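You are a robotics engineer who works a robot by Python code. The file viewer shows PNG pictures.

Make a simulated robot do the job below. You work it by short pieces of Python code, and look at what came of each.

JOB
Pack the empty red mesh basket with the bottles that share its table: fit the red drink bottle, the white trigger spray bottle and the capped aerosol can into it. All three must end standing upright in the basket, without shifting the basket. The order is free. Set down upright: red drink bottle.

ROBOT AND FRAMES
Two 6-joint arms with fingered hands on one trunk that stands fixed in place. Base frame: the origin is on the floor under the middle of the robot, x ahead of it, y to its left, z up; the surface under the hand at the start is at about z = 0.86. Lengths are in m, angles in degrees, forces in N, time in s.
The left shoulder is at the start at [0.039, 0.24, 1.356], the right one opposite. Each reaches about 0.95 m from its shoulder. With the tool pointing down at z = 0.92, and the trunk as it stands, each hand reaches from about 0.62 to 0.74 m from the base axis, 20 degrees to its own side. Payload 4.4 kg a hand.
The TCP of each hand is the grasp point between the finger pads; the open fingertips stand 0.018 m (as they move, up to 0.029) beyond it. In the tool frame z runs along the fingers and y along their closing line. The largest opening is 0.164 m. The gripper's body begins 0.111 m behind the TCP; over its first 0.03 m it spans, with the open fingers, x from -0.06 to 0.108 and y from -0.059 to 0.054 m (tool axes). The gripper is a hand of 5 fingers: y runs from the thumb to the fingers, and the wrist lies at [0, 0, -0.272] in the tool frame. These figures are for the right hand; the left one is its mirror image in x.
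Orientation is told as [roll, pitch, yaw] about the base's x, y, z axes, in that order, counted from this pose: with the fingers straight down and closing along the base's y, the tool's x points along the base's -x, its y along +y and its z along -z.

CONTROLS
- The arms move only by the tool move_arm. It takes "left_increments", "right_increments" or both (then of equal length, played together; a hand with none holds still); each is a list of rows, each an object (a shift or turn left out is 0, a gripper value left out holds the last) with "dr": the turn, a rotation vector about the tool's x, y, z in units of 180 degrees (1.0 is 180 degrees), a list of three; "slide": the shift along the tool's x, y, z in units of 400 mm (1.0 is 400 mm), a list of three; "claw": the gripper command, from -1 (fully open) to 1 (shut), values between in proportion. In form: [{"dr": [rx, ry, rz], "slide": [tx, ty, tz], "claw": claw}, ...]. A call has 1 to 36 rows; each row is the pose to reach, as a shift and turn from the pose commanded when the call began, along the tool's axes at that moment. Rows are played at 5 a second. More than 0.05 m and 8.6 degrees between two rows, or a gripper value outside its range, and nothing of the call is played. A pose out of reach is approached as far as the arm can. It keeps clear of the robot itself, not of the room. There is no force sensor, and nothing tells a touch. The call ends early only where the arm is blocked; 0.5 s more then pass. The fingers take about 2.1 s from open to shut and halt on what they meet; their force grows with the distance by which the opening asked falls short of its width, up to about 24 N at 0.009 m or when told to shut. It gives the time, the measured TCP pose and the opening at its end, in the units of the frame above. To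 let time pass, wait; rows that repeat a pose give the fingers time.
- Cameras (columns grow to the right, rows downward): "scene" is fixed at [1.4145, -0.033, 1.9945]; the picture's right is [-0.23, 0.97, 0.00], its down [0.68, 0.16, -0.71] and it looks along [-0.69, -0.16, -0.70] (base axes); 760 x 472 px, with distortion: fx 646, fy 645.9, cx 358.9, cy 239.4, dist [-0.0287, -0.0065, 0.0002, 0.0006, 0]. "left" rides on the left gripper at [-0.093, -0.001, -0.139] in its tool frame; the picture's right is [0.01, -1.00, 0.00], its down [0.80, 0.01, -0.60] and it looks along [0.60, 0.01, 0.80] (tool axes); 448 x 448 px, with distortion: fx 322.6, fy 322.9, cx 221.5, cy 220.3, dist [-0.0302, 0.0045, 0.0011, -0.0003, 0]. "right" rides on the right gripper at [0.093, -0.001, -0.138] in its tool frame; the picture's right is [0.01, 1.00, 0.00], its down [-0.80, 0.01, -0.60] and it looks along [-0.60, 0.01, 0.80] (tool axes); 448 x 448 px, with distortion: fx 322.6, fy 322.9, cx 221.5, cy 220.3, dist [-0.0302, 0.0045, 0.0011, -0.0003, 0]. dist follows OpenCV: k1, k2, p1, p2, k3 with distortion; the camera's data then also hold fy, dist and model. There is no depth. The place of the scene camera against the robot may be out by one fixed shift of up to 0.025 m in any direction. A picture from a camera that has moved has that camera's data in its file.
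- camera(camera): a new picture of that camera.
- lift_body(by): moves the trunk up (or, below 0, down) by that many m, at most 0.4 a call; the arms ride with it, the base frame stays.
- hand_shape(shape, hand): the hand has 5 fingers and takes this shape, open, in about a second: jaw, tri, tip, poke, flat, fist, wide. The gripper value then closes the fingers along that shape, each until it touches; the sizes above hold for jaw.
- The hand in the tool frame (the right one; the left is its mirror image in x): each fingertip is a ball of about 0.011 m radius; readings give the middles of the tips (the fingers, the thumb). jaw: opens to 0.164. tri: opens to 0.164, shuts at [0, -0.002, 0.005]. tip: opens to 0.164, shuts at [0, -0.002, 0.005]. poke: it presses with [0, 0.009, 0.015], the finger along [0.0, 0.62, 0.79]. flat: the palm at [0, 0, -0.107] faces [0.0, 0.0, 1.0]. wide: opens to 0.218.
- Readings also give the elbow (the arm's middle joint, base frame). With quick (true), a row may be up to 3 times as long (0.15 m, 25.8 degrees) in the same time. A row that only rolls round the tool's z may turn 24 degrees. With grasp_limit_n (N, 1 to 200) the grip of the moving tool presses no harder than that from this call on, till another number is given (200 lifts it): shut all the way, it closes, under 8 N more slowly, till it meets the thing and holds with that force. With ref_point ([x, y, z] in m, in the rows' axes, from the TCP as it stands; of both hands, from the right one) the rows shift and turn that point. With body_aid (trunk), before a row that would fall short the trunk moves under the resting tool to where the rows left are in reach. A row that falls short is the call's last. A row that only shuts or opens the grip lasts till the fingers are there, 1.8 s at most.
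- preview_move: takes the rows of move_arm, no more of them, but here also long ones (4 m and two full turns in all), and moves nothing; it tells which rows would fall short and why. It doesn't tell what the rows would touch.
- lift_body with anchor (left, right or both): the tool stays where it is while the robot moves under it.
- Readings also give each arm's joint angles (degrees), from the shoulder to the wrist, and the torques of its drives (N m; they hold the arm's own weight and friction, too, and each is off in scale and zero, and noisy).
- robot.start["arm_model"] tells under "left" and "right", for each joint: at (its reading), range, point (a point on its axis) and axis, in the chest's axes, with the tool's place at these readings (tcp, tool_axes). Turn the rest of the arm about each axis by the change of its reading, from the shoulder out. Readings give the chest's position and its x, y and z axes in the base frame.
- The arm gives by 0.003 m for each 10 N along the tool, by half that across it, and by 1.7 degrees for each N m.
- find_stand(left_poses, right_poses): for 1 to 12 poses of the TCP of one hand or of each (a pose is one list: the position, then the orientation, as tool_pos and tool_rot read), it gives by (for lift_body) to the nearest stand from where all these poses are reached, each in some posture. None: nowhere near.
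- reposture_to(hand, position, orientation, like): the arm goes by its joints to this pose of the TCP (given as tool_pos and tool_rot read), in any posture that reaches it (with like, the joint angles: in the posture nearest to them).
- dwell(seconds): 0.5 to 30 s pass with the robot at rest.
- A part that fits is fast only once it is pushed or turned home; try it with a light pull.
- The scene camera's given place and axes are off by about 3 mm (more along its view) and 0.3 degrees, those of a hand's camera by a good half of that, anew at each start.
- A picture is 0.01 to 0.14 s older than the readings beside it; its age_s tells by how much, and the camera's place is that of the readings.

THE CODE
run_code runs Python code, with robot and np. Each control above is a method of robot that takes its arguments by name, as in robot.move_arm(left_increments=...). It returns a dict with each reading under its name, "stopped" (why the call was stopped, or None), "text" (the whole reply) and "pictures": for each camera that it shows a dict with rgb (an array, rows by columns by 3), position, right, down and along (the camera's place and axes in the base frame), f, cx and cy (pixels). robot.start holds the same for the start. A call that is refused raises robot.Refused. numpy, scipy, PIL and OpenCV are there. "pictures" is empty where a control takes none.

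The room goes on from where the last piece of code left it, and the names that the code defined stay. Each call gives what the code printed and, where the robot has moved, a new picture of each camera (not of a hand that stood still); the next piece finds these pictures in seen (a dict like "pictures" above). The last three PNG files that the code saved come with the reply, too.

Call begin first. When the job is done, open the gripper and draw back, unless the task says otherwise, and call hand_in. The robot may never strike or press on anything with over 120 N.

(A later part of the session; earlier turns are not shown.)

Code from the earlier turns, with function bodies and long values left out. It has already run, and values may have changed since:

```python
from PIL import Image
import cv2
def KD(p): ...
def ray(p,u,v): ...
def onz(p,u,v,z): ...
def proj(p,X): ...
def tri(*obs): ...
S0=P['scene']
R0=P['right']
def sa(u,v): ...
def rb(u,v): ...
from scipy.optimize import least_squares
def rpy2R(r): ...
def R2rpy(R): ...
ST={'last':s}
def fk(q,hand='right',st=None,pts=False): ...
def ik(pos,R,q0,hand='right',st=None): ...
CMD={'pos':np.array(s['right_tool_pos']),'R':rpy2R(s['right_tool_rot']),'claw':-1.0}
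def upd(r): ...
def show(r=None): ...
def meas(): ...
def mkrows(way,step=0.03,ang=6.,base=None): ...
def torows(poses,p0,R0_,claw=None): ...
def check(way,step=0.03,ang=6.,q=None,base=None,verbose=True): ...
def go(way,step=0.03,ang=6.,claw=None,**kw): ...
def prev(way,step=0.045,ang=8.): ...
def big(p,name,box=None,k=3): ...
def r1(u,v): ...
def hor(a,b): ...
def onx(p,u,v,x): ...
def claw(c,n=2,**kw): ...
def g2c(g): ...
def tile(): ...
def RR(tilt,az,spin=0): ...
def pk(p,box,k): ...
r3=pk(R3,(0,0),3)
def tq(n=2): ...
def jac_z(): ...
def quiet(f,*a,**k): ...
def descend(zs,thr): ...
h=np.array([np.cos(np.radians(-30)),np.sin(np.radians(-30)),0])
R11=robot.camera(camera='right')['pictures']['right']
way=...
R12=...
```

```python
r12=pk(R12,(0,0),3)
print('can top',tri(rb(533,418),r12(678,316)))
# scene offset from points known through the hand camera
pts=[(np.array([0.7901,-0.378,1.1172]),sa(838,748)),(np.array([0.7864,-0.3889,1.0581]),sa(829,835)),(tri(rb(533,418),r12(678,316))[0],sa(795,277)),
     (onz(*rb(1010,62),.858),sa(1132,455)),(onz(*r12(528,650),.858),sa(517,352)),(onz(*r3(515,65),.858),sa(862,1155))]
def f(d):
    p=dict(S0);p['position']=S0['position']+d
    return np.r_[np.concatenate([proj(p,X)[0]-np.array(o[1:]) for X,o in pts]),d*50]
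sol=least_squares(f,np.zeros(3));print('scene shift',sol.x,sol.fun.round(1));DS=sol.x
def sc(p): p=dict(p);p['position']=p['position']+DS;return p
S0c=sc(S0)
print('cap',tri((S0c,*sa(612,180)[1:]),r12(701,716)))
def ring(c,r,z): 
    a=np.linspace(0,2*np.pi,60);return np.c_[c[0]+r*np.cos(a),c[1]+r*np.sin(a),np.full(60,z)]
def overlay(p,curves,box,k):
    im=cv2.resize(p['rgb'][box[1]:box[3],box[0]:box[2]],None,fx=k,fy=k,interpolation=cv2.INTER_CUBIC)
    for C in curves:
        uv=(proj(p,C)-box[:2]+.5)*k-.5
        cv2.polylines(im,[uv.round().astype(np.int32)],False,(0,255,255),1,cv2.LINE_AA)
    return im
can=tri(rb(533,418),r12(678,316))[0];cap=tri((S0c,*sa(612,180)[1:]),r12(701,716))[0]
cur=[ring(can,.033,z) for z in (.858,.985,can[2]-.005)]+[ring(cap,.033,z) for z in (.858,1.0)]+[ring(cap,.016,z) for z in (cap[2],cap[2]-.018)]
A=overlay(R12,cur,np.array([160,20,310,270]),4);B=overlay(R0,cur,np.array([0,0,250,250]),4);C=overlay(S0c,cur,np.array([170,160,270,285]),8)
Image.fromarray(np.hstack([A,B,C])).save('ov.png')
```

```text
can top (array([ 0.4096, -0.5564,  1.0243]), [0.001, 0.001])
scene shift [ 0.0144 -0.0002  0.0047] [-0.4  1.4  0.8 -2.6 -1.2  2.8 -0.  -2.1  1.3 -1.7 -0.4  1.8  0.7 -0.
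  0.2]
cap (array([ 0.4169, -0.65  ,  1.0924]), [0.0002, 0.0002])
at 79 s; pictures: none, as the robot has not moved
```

View /workdir/runs/start0/ov.png

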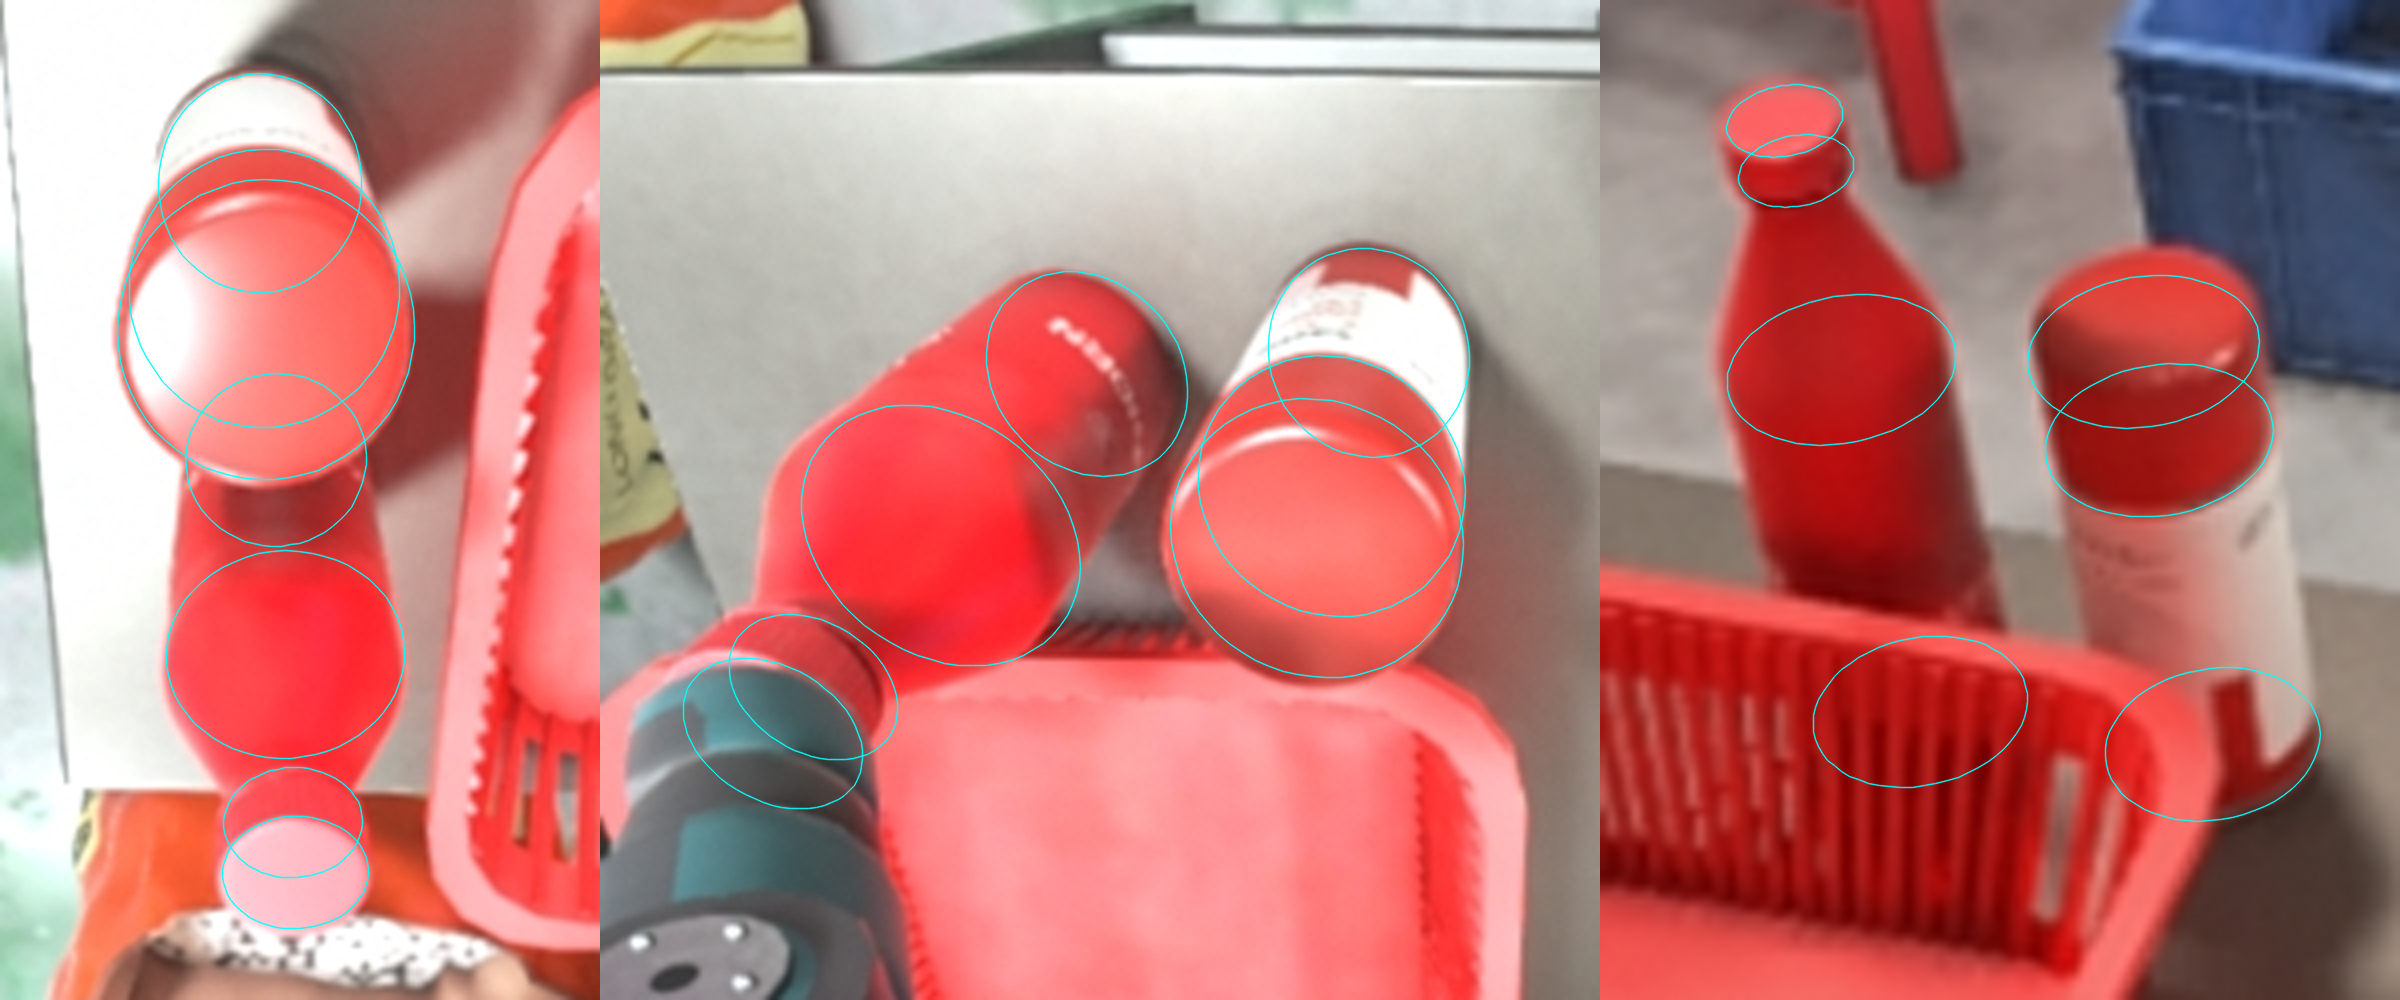

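```python
print('rim near',[onz(*r12(*q),.965)[:2] for q in [(835,400),(810,650),(868,195),(920,128),(1030,87),(1300,90),(950,770),(830,748)]])
print('rim inner',[onz(*r12(*q),.965)[:2] for q in [(872,400),(1200,138),(945,178)]])
print('floor',[onz(*r12(*q),.864)[:2] for q in [(865,550),(885,380),(1000,600),(1100,175),(950,185)]])
def handS(g):
    S=[]
    def seg(a,b,ra,rb_,n=6):
        for f in np.linspace(0,1,n): S.append([*(np.array(a)*(1-f)+np.array(b)*f),ra*(1-f)+rb_*f])
    yk=min(.075,.045+.25*g)
    for x in (-.043,-.014,.014,.043):
        seg((x,g/2+.011,.006),(x,yk,-.055),.013,.015);seg((x,yk,-.055),(x,.03,-.105),.015,.015)
    tk=-min(.085,.058+.25*g)
    seg((0,-g/2-.014,.003),(0,tk,-.06),.014,.02);seg((0,tk,-.06),(0,-.035,-.11),.02,.02)
    for x in np.linspace(-.044,.044,6):
        for y in np.linspace(-.04,.04,5):
            for z in (-.127,-.155): S.append([x,y,z,.02])
    S.append([.097,0,-.142,.018])
    for z in (-.2,-.24,-.272): S.append([0,0,z,.045])
    return np.array(S)
def rev(c,prof,az=0,ratio=None):
    pts=[];zs=np.arange(prof[0][0],prof[-1][0]+.001,.004);rs=np.interp(zs,*zip(*prof));a=np.linspace(0,2*np.pi,40,endpoint=False)
    u=np.array([np.cos(np.radians(az)),np.sin(np.radians(az))]);v=np.array([-u[1],u[0]])
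    for z,r in zip(zs,rs):
        rb_=r if ratio is None else min(r,max(.016,r*ratio))
        pts.append(np.c_[np.array(c)+np.outer(r*np.cos(a),u)+np.outer(rb_*np.sin(a),v),np.full(40,z)])
    for f in (0,.3,.6): pts.append(np.c_[np.array(c)+np.outer(f*r*np.cos(a),u)+np.outer(f*r*np.sin(a),v),np.full(40,z)])
    return np.vstack(pts)
def CAN(c,dz=0): return rev(c,[(.858+dz,.033),(1.032+dz,.033)])
def BOT(c,dz=0): return rev(c,[(.858+dz,.034),(1.014+dz,.034),(1.07+dz,.015),(1.074+dz,.0165),(1.094+dz,.0165)])
sp=np.array([.692,-.623]);u=np.array([.5,.866])
SPR=np.vstack([rev(sp,[(.863,.054),(.975,.054),(1.05,.016),(1.1,.016)],60,.58),
   np.array([[*(sp+u*a+np.array([-u[1],u[0]])*b),z] for a in np.arange(-.035,.062,.005) for b in (-.013,.013) for z in np.arange(1.09,1.137,.005)])])
def rrect(x0,x1,y0,y1,r,z):
    P_=[]
    for (cx,cy,a0) in [(x1-r,y1-r,0),(x0+r,y1-r,90),(x0+r,y0+r,180),(x1-r,y0+r,270)]:
        for a in np.radians(np.linspace(a0,a0+90,8)): P_.append([cx+r*np.cos(a),cy+r*np.sin(a),z])
    P_.append(P_[0]);P_=np.array(P_)
    return np.vstack([np.linspace(a,b,max(2,int(np.linalg.norm(b-a)/.003))) for a,b in zip(P_[:-1],P_[1:])])
RIM=np.vstack([rrect(.467+d,.862-d,-.792+d,-.503-d,.055-d*.5,z) for d,z in [(0,.966),(0,.955),(.008,.966),(.017,.966),(.02,.94),(.024,.91),(.028,.88),(.031,.864)]])
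from scipy.spatial import cKDTree
def clr(pos,R,g,obs):
    S=handS(g);W=S[:,:3]@R.T+pos
    return {k:round(float((cKDTree(o).query(W)[0]-S[:,3]).min()),3) for k,o in obs.items()}
qn=ST['last']['right_joint angles']
def rep(name,pos,R,g,obs):
    q,e=ik(np.array(pos),R,qn);print(name,pos,clr(np.array(pos),R,g,obs),q[[0,1,3,4,5,6]].round(0),round(e,3))
c0=(.409,-.556);b0=(.416,-.651)
for t,az in [(0,-90),(10,-90),(15,-90),(20,-90),(20,-80)]:
    rep(f'pick bottle t{t} az{az}',(*b0,1.0),RR(t,az),.10,dict(can=CAN(c0),bot=BOT(b0),rim=RIM))
b1=(.56,-.708)
for t,az in [(15,0),(15,-15),(20,-15),(20,-30)]:
  for z in (1.005,1.135):
    rep(f'place bottle t{t} az{az}',(*b1,z),RR(t,az),.10,dict(spr=SPR,rim=RIM))
for t,az in [(10,0),(15,0),(15,10),(20,0),(20,-10)]:
    rep(f'pick can t{t} az{az}',(*c0,.977),RR(t,az),.10,dict(can=CAN(c0),rim=RIM))
c1=(.56,-.598)
for t,az in [(15,-35),(15,-45),(15,-55),(15,-70),(15,-90)]:
  for z in (.982,1.11):
    rep(f'place can t{t} az{az}',(*c1,z),RR(t,az),.09,dict(spr=SPR,rim=RIM,bot=BOT(b1,.005)))
```

```text
rim near [array([ 0.469 , -0.6036]), array([ 0.4709, -0.7182]), array([ 0.4721, -0.5331]), array([ 0.4861, -0.513 ]), array([ 0.5187, -0.5009]), array([ 0.6043, -0.4996]), array([ 0.5463, -0.7894]), array([ 0.4862, -0.7757])]
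rim inner [array([ 0.4828, -0.6034]), array([ 0.5769, -0.5139]), array([ 0.4967, -0.5275])]
floor [array([ 0.5131, -0.7256]), array([ 0.5106, -0.6329]), array([ 0.5919, -0.7562]), array([ 0.5892, -0.5422]), array([ 0.5262, -0.5474])]
pick bottle t0 az-90 (0.416, -0.651, 1.0) {'can': 0.04, 'bot': 0.004, 'rim': 0.015} [ 12.  71.  77.  69. -97.  -9.] 0.0
pick bottle t10 az-90 (0.416, -0.651, 1.0) {'can': 0.039, 'bot': 0.003, 'rim': 0.008} [ 10.  70.  86.  59. -98.  -2.] 0.0
pick bottle t15 az-90 (0.416, -0.651, 1.0) {'can': 0.033, 'bot': 0.005, 'rim': 0.004} [  9.  68.  90.  53. -99.   1.] 0.0
pick bottle t20 az-90 (0.416, -0.651, 1.0) {'can': 0.028, 'bot': 0.008, 'rim': 0.001} [   9.   66.   94.   46. -101.    2.] 0.0
pick bottle t20 az-80 (0.416, -0.651, 1.0) {'can': 0.018, 'bot': 0.008, 'rim': 0.001} [  5.  69.  96.  50. -96.  -5.] 0.0
place bottle t15 az0 (0.56, -0.708, 1.005) {'spr': 0.047, 'rim': 0.022} [  38.   60.   42.   55.  -84. -120.] 0.0
place bottle t15 az0 (0.56, -0.708, 1.135) {'spr': 0.047, 'rim': 0.143} [  47.   66.   45.   54.  -97. -117.] 0.0
place bottle t15 az-15 (0.56, -0.708, 1.005) {'spr': 0.035, 'rim': 0.022} [  35.   60.   48.   52.  -84. -100.] 0.0
place bottle t15 az-15 (0.56, -0.708, 1.135) {'spr': 0.035, 'rim': 0.148} [ 45.  66.  51.  52. -97. -99.] 0.0
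place bottle t20 az-15 (0.56, -0.708, 1.005) {'spr': 0.037, 'rim': 0.023} [ 28.  62.  56.  57. -79. -97.] 0.0
place bottle t20 az-15 (0.56, -0.708, 1.135) {'spr': 0.036, 'rim': 0.145} [ 37.  70.  59.  59. -92. -94.] 0.0
place bottle t20 az-30 (0.56, -0.708, 1.005) {'spr': 0.034, 'rim': 0.024} [ 28.  61.  60.  50. -81. -78.] 0.0
place bottle t20 az-30 (0.56, -0.708, 1.135) {'spr': 0.034, 'rim': 0.153} [ 37.  68.  62.  53. -93. -77.] 0.0
pick can t10 az0 (0.409, -0.556, 0.977) {'can': 0.016, 'rim': 0.028} [ -4.  76. 102.  74. -79. -79.] 0.0
pick can t15 az0 (0.409, -0.556, 0.977) {'can': 0.016, 'rim': 0.03} [-11.  81. 105.  76. -67. -77.] 0.0
pick can t15 az10 (0.409, -0.556, 0.977) {'can': 0.016, 'rim': 0.033} [-11.  82. 103.  80. -66. -90.] 0.0
pick can t20 az0 (0.409, -0.556, 0.977) {'can': 0.016, 'rim': 0.032} [-18.  87. 108.  77. -54. -74.] 0.0
pick can t20 az-10 (0.409, -0.556, 0.977) {'can': 0.016, 'rim': 0.021} [-17.  85. 110.  70. -58. -60.] 0.0
place can t15 az-35 (0.56, -0.598, 0.982) {'spr': 0.037, 'rim': -0.004, 'bot': 0.022} [ 26.  53.  75.  42. -93. -61.] 0.0
place can t15 az-35 (0.56, -0.598, 1.11) {'spr': 0.052, 'rim': 0.114, 'bot': 0.04} [  35.   61.   78.   49. -105.  -58.] 0.0
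place can t15 az-45 (0.56, -0.598, 0.982) {'spr': 0.028, 'rim': -0.003, 'bot': 0.031} [ 28.  51.  75.  39. -95. -51.] 0.0
place can t15 az-45 (0.56, -0.598, 1.11) {'spr': 0.044, 'rim': 0.114, 'bot': 0.049} [  36.   59.   78.   45. -107.  -49.] 0.0
place can t15 az-55 (0.56, -0.598, 0.982) {'spr': 0.023, 'rim': 0.0, 'bot': 0.042} [ 29.  50.  74.  35. -97. -41.] 0.0
place can t15 az-55 (0.56, -0.598, 1.11) {'spr': 0.038, 'rim': 0.115, 'bot': 0.059} [  38.   57.   77.   41. -110.  -40.] 0.0
place can t15 az-70 (0.56, -0.598, 0.982) {'spr': 0.02, 'rim': 0.007, 'bot': 0.057} [  32.   47.   71.   30. -100.  -28.] 0.0
place can t15 az-70 (0.56, -0.598, 1.11) {'spr': 0.032, 'rim': 0.116, 'bot': 0.075} [  41.   54.   74.   35. -113.  -28.] 0.0
place can t15 az-90 (0.56, -0.598, 0.982) {'spr': 0.027, 'rim': 0.008, 'bot': 0.04} [  37.   45.   64.   25. -104.  -11.] 0.0
place can t15 az-90 (0.56, -0.598, 1.11) {'spr': 0.031, 'rim': 0.12, 'bot': 0.06} [  45.   51.   68.   29. -115.  -12.] 0.009
at 79 s; pictures: none, as the robot has not moved
```

```python
RB=RR(15,-90)
way=[((.415,-.651,1.15),RB),((.415,-.651,1.05),RB)]
check(way)
if prev(way):
    go(way[:1],claw=g2c(.10));go(way[1:],step=0.015)
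    R13=robot.camera(camera='right')['pictures']['right']
    cur=[ring(b0,.034,z) for z in (.858,1.012)]+[ring(b0,.0165,z) for z in (1.093,1.074)]
    Image.fromarray(overlay(R13,cur,np.array([0,0,448,448]),3)).save('r13.png')
```

```text
check: err 0.0 maxstep 9.4 min [  11.   74.    0.   92.   59. -108.    2.] max [  18.   87.    0.   95.   85. -102.    9.] end [  11.   74.    0.   92.   59. -102.    2.]
every row is in reach

t 80.2 pos [0.4146, -0.6517, 1.1497] rot [-0.1, -14.7, -89.9] gap 0.1046 stop None
  q [14.8, 87.1, 0.0, 93.3, 73.2, -105.2, 3.9] tq [10.34, 20.72, -0.15, 0.42, -0.62, -0.06, 0.07] chest [0.0089, -0.0041, 1.3465]
t 82.7 pos [0.4152, -0.652, 1.0506] rot [-0.1, -14.8, -89.8] gap 0.1002 stop None
  q [9.0, 76.7, 0.0, 93.8, 62.4, -100.3, 3.8] tq [11.21, 20.77, -0.42, 1.51, -0.73, -0.03, -0.02] chest [0.0091, -0.0041, 1.3465]
at 83 s; pictures: scene, right, r13.png
```

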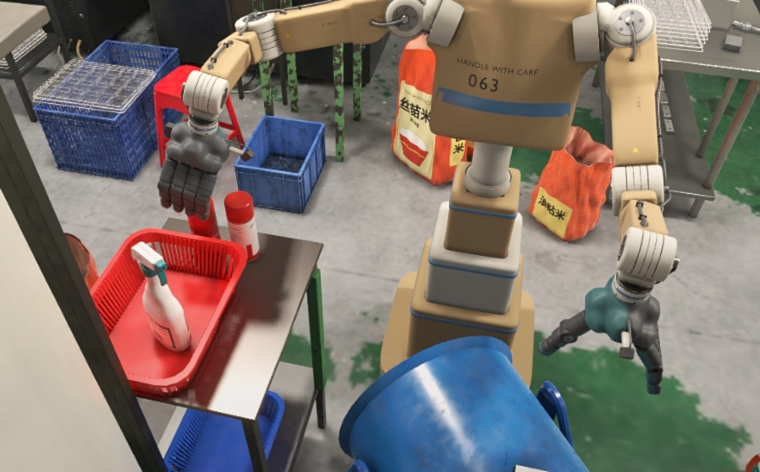

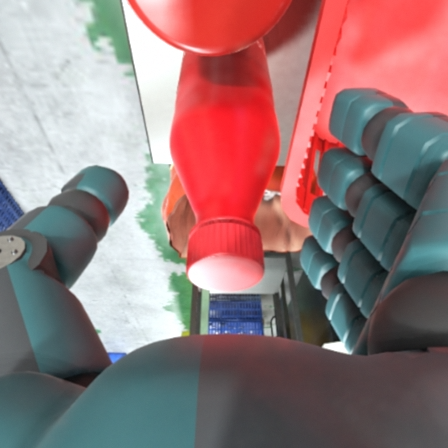

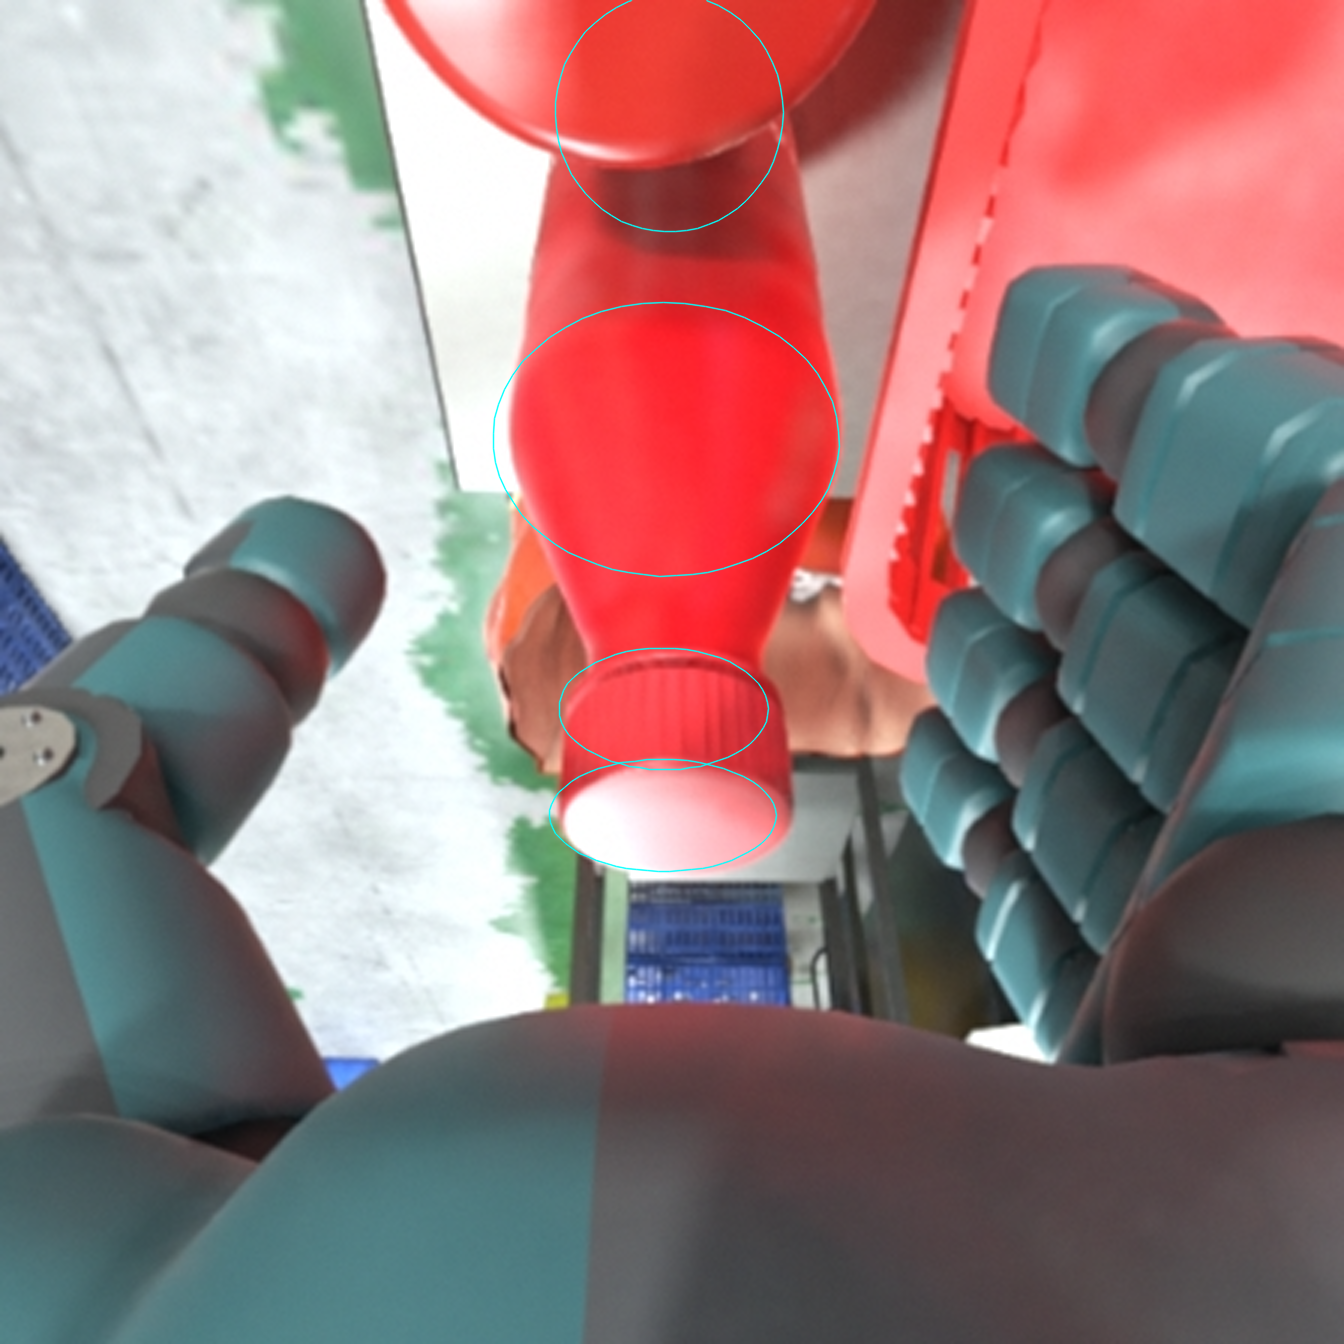

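```python
b0=(.418,-.6515)
RB=RR(14,-90)
go([((.418,-.6515,1.03),RB)],step=0.01,claw=g2c(.088))
go([((.418,-.6515,1.001),RB)],step=0.006)
R14=robot.camera(camera='right')['pictures']['right']
cur=[ring(b0,.0335,z) for z in (.858,1.005)]+[ring(b0,.0165,z) for z in (1.093,1.074)]
Image.fromarray(overlay(R14,cur,np.array([0,0,448,448]),2)).save('r14.png')
big(robot.camera(camera='scene')['pictures']['scene'],'s14.png',(130,130,290,300),6)
```

```text
t 83.8 pos [0.4172, -0.6511, 1.0301] rot [-0.1, -14.0, -89.8] gap 0.0864 stop None
  q [9.0, 74.0, 0.0, 92.3, 60.2, -99.5, 2.5] tq [11.31, 21.35, -0.26, 2.66, -0.58, 0.11, 0.02] chest [0.009, -0.0041, 1.3465]
t 85.3 pos [0.418, -0.6517, 1.0011] rot [0.0, -14.0, -89.8] gap 0.0877 stop None
  q [8.0, 70.6, 0.0, 91.3, 56.5, -98.1, 1.5] tq [11.35, 19.72, -0.06, 2.82, -0.6, -0.02, 0.07] chest [0.0091, -0.0041, 1.3465]
at 85 s; pictures: scene, right, r14.png, s14.png
```

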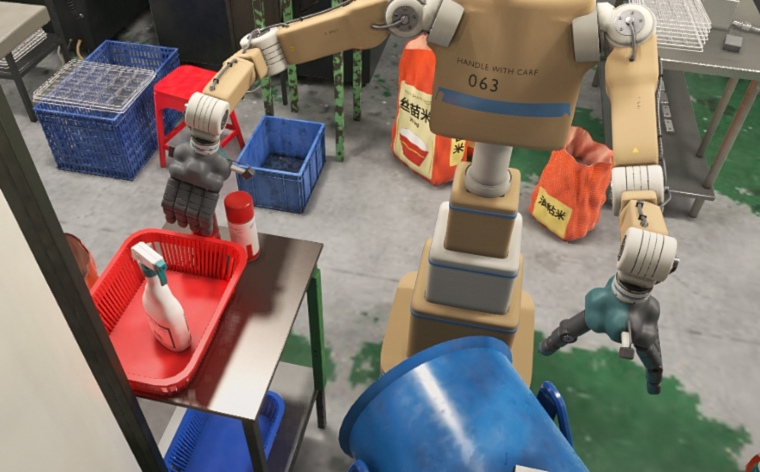

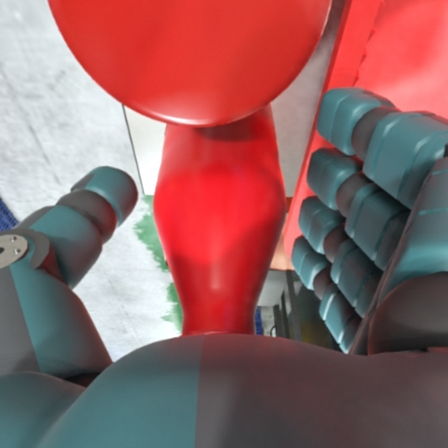

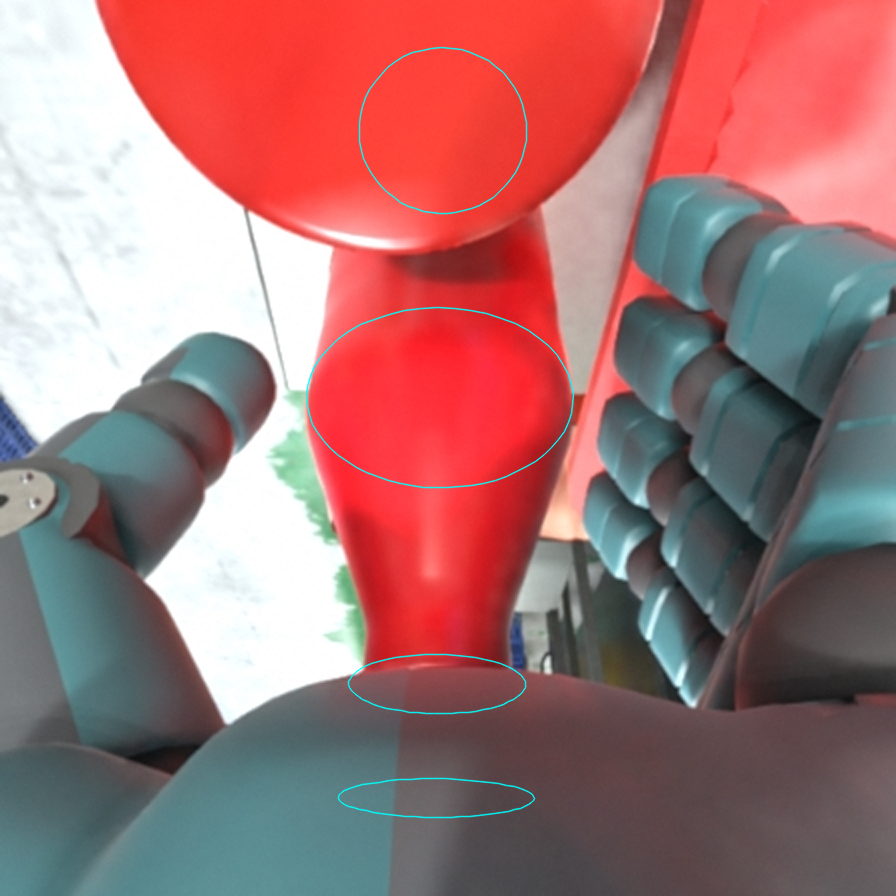

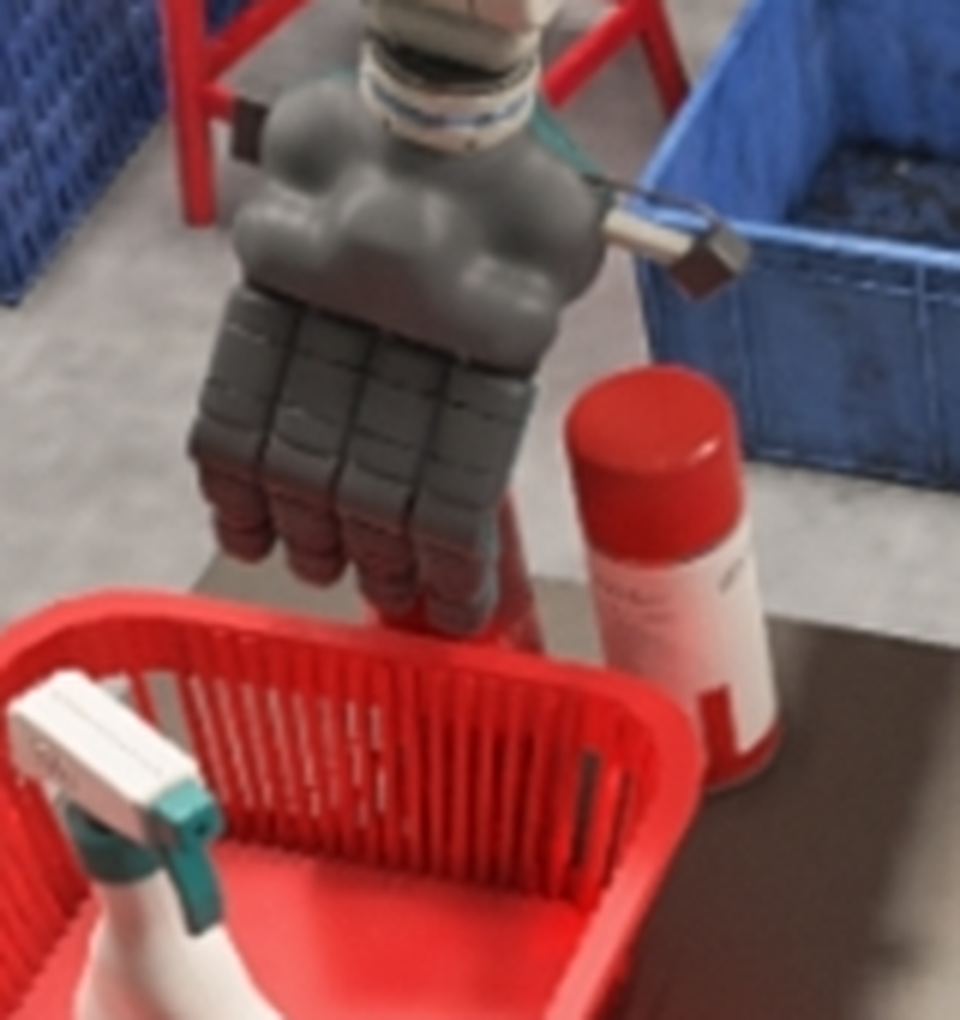

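```python
for g in (0.074,0.066,0.060,0.052): claw(g2c(g))
claw(1.0);show()
R15=robot.camera(camera='right')['pictures']['right']
go([(CMD['pos']+[0,0,0.02],RB)],step=0.005)
R16=robot.camera(camera='right')['pictures']['right']
Image.fromarray(np.hstack([overlay(R15,cur,np.array([50,50,400,400]),3),overlay(R16,[c+[0,0,.02] for c in cur],np.array([50,50,400,400]),3)])).resize((1600,800)).save('r15.png')
```

```text
claw 0.09756097560975618 gap 0.0716 tips [[0.0429, 0.0482, 0.0069], [0.014, 0.0474, 0.007], [-0.0138, 0.0474, 0.007], [-0.0433, 0.0476, 0.0076], [0.0005, -0.0498, 0.0023]] None
claw 0.19512195121951215 gap 0.0668 tips [[0.0433, 0.0451, 0.0069], [0.0147, 0.0456, 0.0064], [-0.0141, 0.0445, 0.0073], [-0.0429, 0.0456, 0.0065], [0.0001, -0.0484, 0.0037]] None
claw 0.2682926829268293 gap 0.062 tips [[0.0431, 0.0402, 0.005], [0.0139, 0.0415, 0.0062], [-0.0135, 0.041, 0.0061], [-0.043, 0.0412, 0.006], [0.0, -0.0459, 0.004]] None
claw 0.36585365853658547 gap 0.0576 tips [[0.0426, 0.0399, 0.0062], [0.014, 0.04, 0.006], [-0.0139, 0.039, 0.0055], [-0.0434, 0.0397, 0.0053], [-0.0001, -0.0425, 0.0031]] None
claw 1.0 gap 0.0575 tips [[0.0426, 0.0399, 0.0062], [0.014, 0.04, 0.006], [-0.0139, 0.039, 0.0055], [-0.0434, 0.0397, 0.0053], [-0.0001, -0.0425, 0.0031]] None
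t 90.6 pos [0.4182, -0.6512, 1.0008] rot [0.3, -14.0, -89.9] gap 0.0575 stop None
  q [7.8, 70.7, 0.0, 91.5, 56.8, -97.7, 1.7] tq [10.17, 21.45, -0.29, 2.43, -0.63, -0.14, -0.01] chest [0.0091, -0.0041, 1.3465]
t 92.1 pos [0.4171, -0.6499, 1.0219] rot [0.0, -14.0, -89.8] gap 0.0571 stop None
  q [8.5, 73.1, 0.0, 92.3, 59.2, -99.0, 2.5] tq [12.12, 23.43, -0.05, 2.92, -0.87, 0.13, 0.03] chest [0.0106, -0.0052, 1.3461]
at 92 s; pictures: scene, right, r15.png
```

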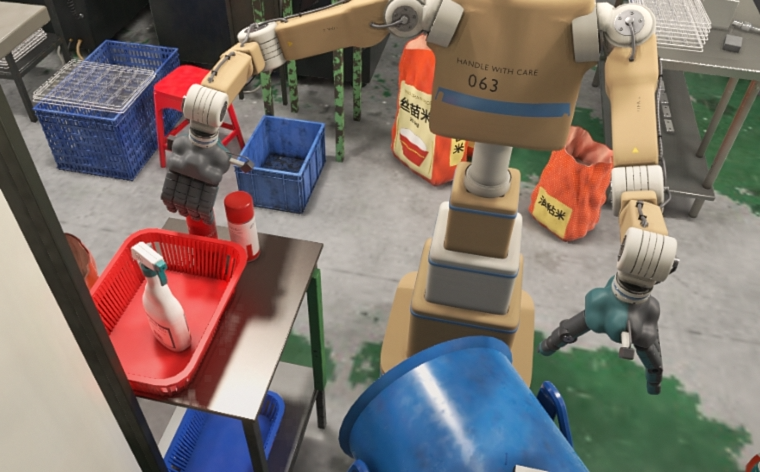

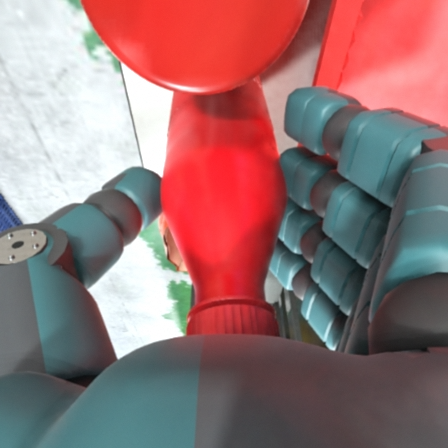

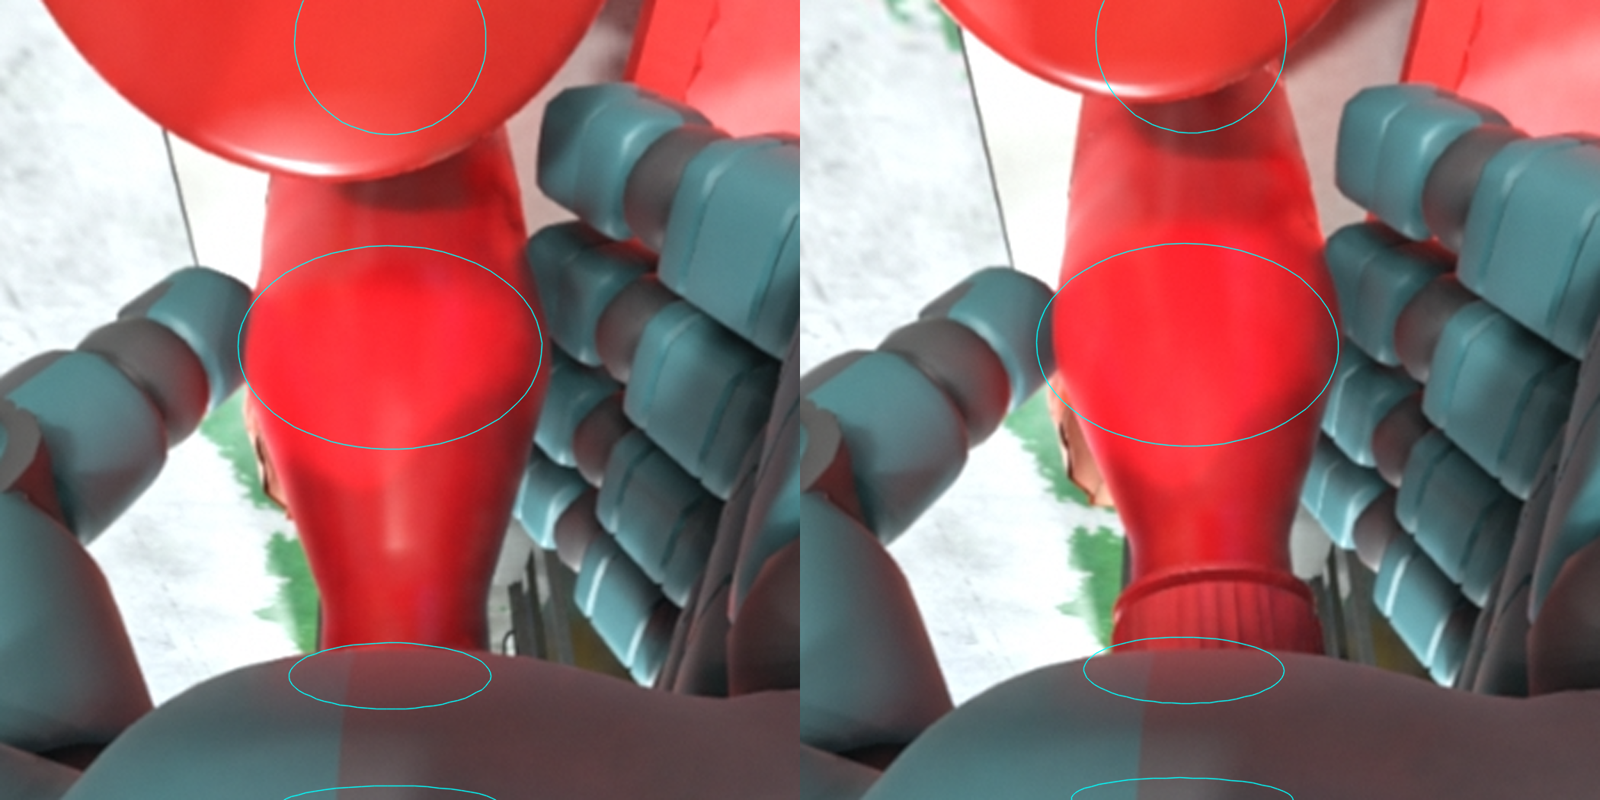

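```python
upd(robot.dwell(seconds=1.5));show()
R17=robot.camera(camera='right')['pictures']['right']
S17=robot.camera(camera='scene')['pictures']['scene']
Image.fromarray(np.hstack([overlay(R16,[],np.array([100,50,350,350]),3),overlay(R17,[],np.array([100,50,350,350]),3)])).save('r17.png')
big(S17,'s17.png',(130,130,290,300),6)
```

```text
t 93.6 pos [0.417, -0.6498, 1.0217] rot [0.0, -14.0, -89.8] gap 0.0571 stop None
  q [8.5, 73.1, 0.0, 92.3, 59.2, -99.0, 2.4] tq [12.55, 22.84, -0.2, 2.74, -0.93, 0.0, -0.02] chest [0.0105, -0.0052, 1.3461]
at 94 s; pictures: scene, r17.png, s17.png
```

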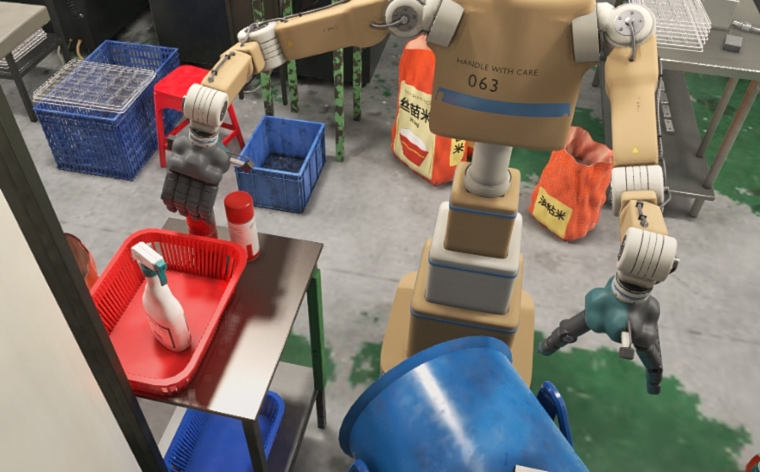

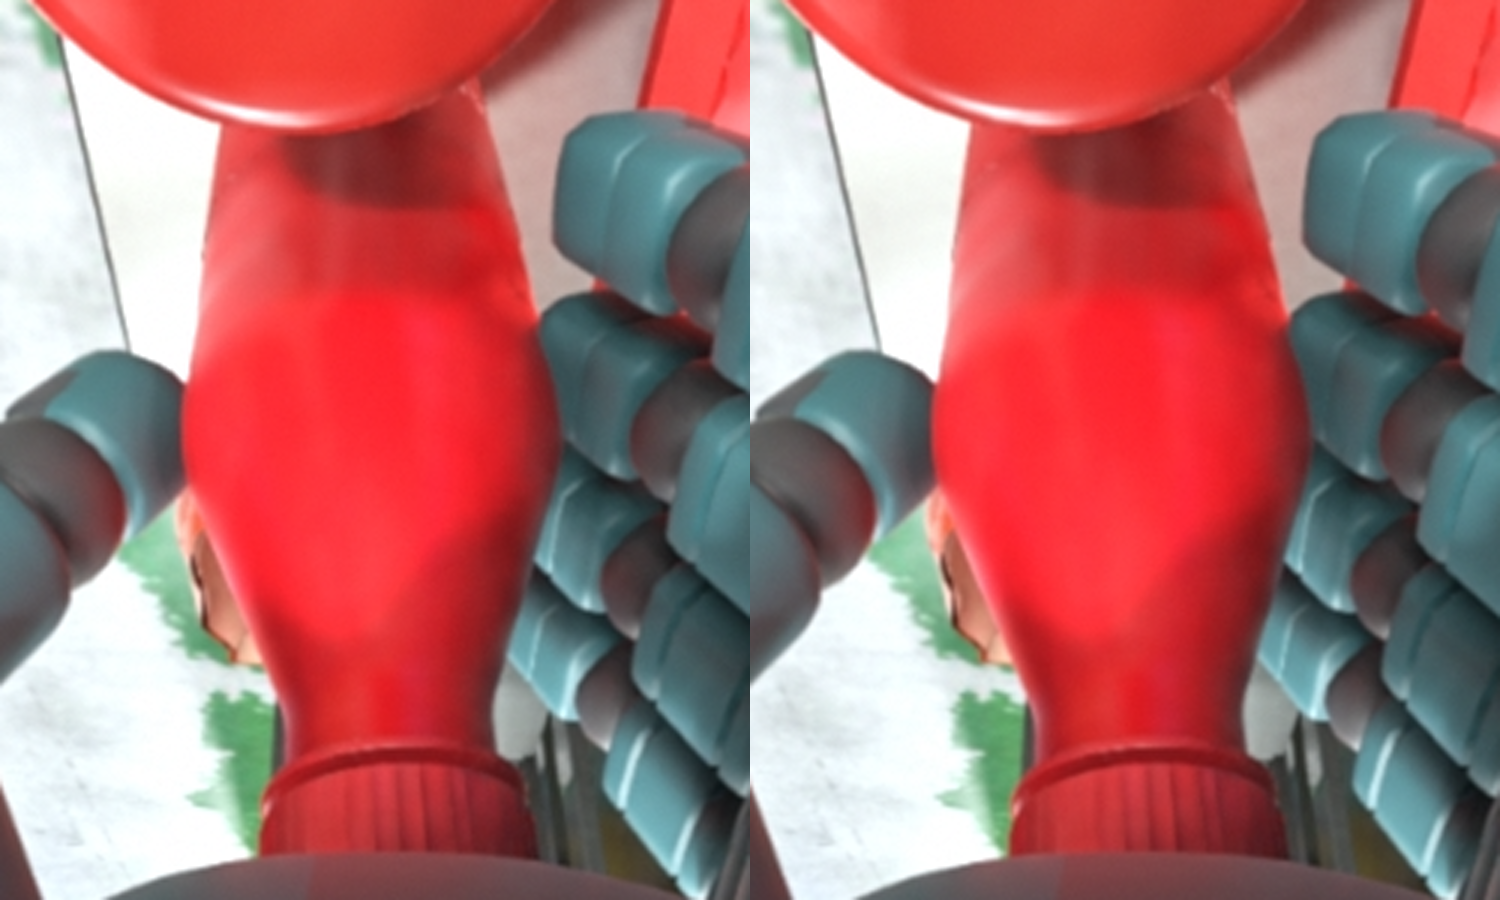

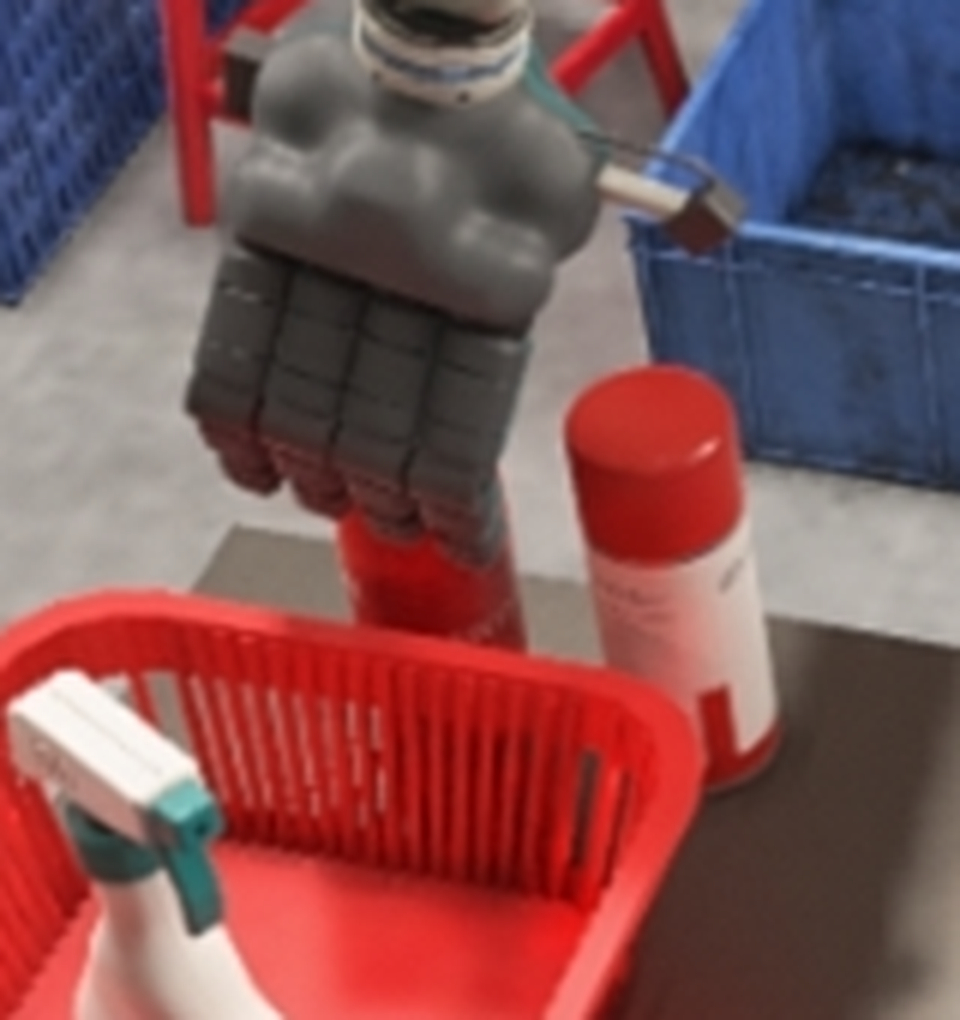

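```python
print(ST['last']['right_fingertips'])
print(descend([1.020,1.017,1.014,1.012,1.010,1.008,1.006,1.004,1.002,1.0],3.5))
R18=robot.camera(camera='right')['pictures']['right']
Image.fromarray(overlay(R18,cur,np.array([50,50,400,400]),3)).save('r18.png')
```

```text
[[0.0432, 0.0384, 0.0066], [0.0141, 0.0391, 0.0057], [-0.0131, 0.0388, 0.0057], [-0.0435, 0.0384, 0.0061], [-0.0002, -0.0422, 0.0026]]
1.02 meas [0.4172, -0.6519, 1.0205] support N 0.0 [12.4 23.4 -0.2  2.8 -0.9  0.  -0. ] gap 0.0571
1.017 meas [0.4191, -0.6518, 1.0171] support N 0.0 [12.7 23.2 -0.1  2.8 -0.9  0.  -0. ] gap 0.0571
1.014 meas [0.4197, -0.652, 1.0132] support N -0.3 [12.7 23.3 -0.3  3.  -1.  -0.  -0. ] gap 0.0571
1.012 meas [0.4181, -0.6531, 1.0138] support N 1.6 [12.3 22.3 -0.2  2.9 -0.7  0.   0. ] gap 0.0571
1.01 meas [0.4187, -0.6516, 1.0127] support N 5.4 [11.5 20.  -0.2  2.6 -0.5  0.2 -0. ] gap 0.0573
True
at 101 s; pictures: scene, right, r18.png
```

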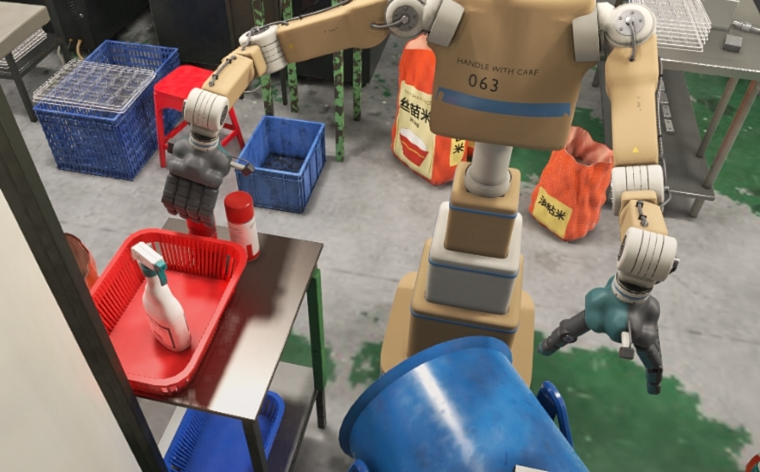

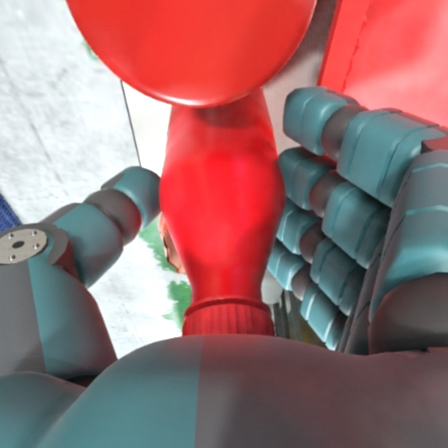

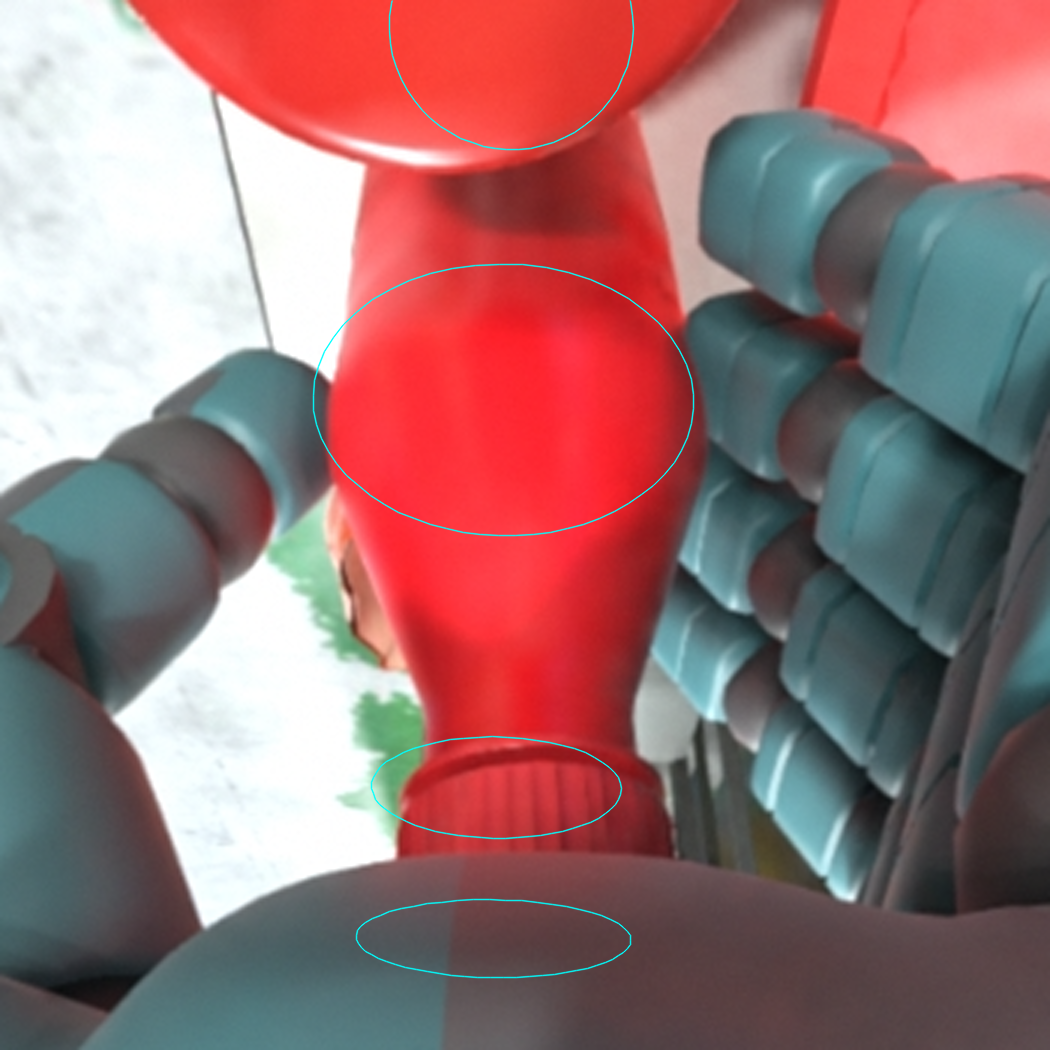

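```python
go([(CMD['pos']+[-0.002,0,0],RB)])
for g in (0.056,0.060,0.065,0.072,0.085): quiet(claw,g2c(g))
go([((.417,-.6515,1.075),RB)],step=0.012)
R19=robot.camera(camera='right')['pictures']['right']
cur=[ring(b0,.0335,z) for z in (.858,1.005)]+[ring(b0,.017,z) for z in (1.093,1.074)]
Image.fromarray(overlay(R19,cur,np.array([50,0,400,350]),3)).save('r19.png')
```

```text
t 101.5 pos [0.4167, -0.6507, 1.0122] rot [0.1, -14.1, -89.9] gap 0.0573 stop None
  q [8.0, 72.1, 0.0, 92.1, 58.2, -98.4, 2.2] tq [9.85, 20.3, 0.14, 2.72, -0.18, 0.07, -0.01] chest [0.01, -0.0041, 1.3459]
t 107.3 pos [0.4168, -0.6529, 1.0746] rot [0.0, -13.9, -89.8] gap 0.0839 stop None
  q [10.5, 79.4, 0.0, 93.1, 65.8, -101.2, 3.4] tq [11.54, 20.6, -0.16, 0.94, -0.65, -0.03, -0.04] chest [0.0103, -0.0042, 1.3459]
at 107 s; pictures: scene, right, r19.png
```

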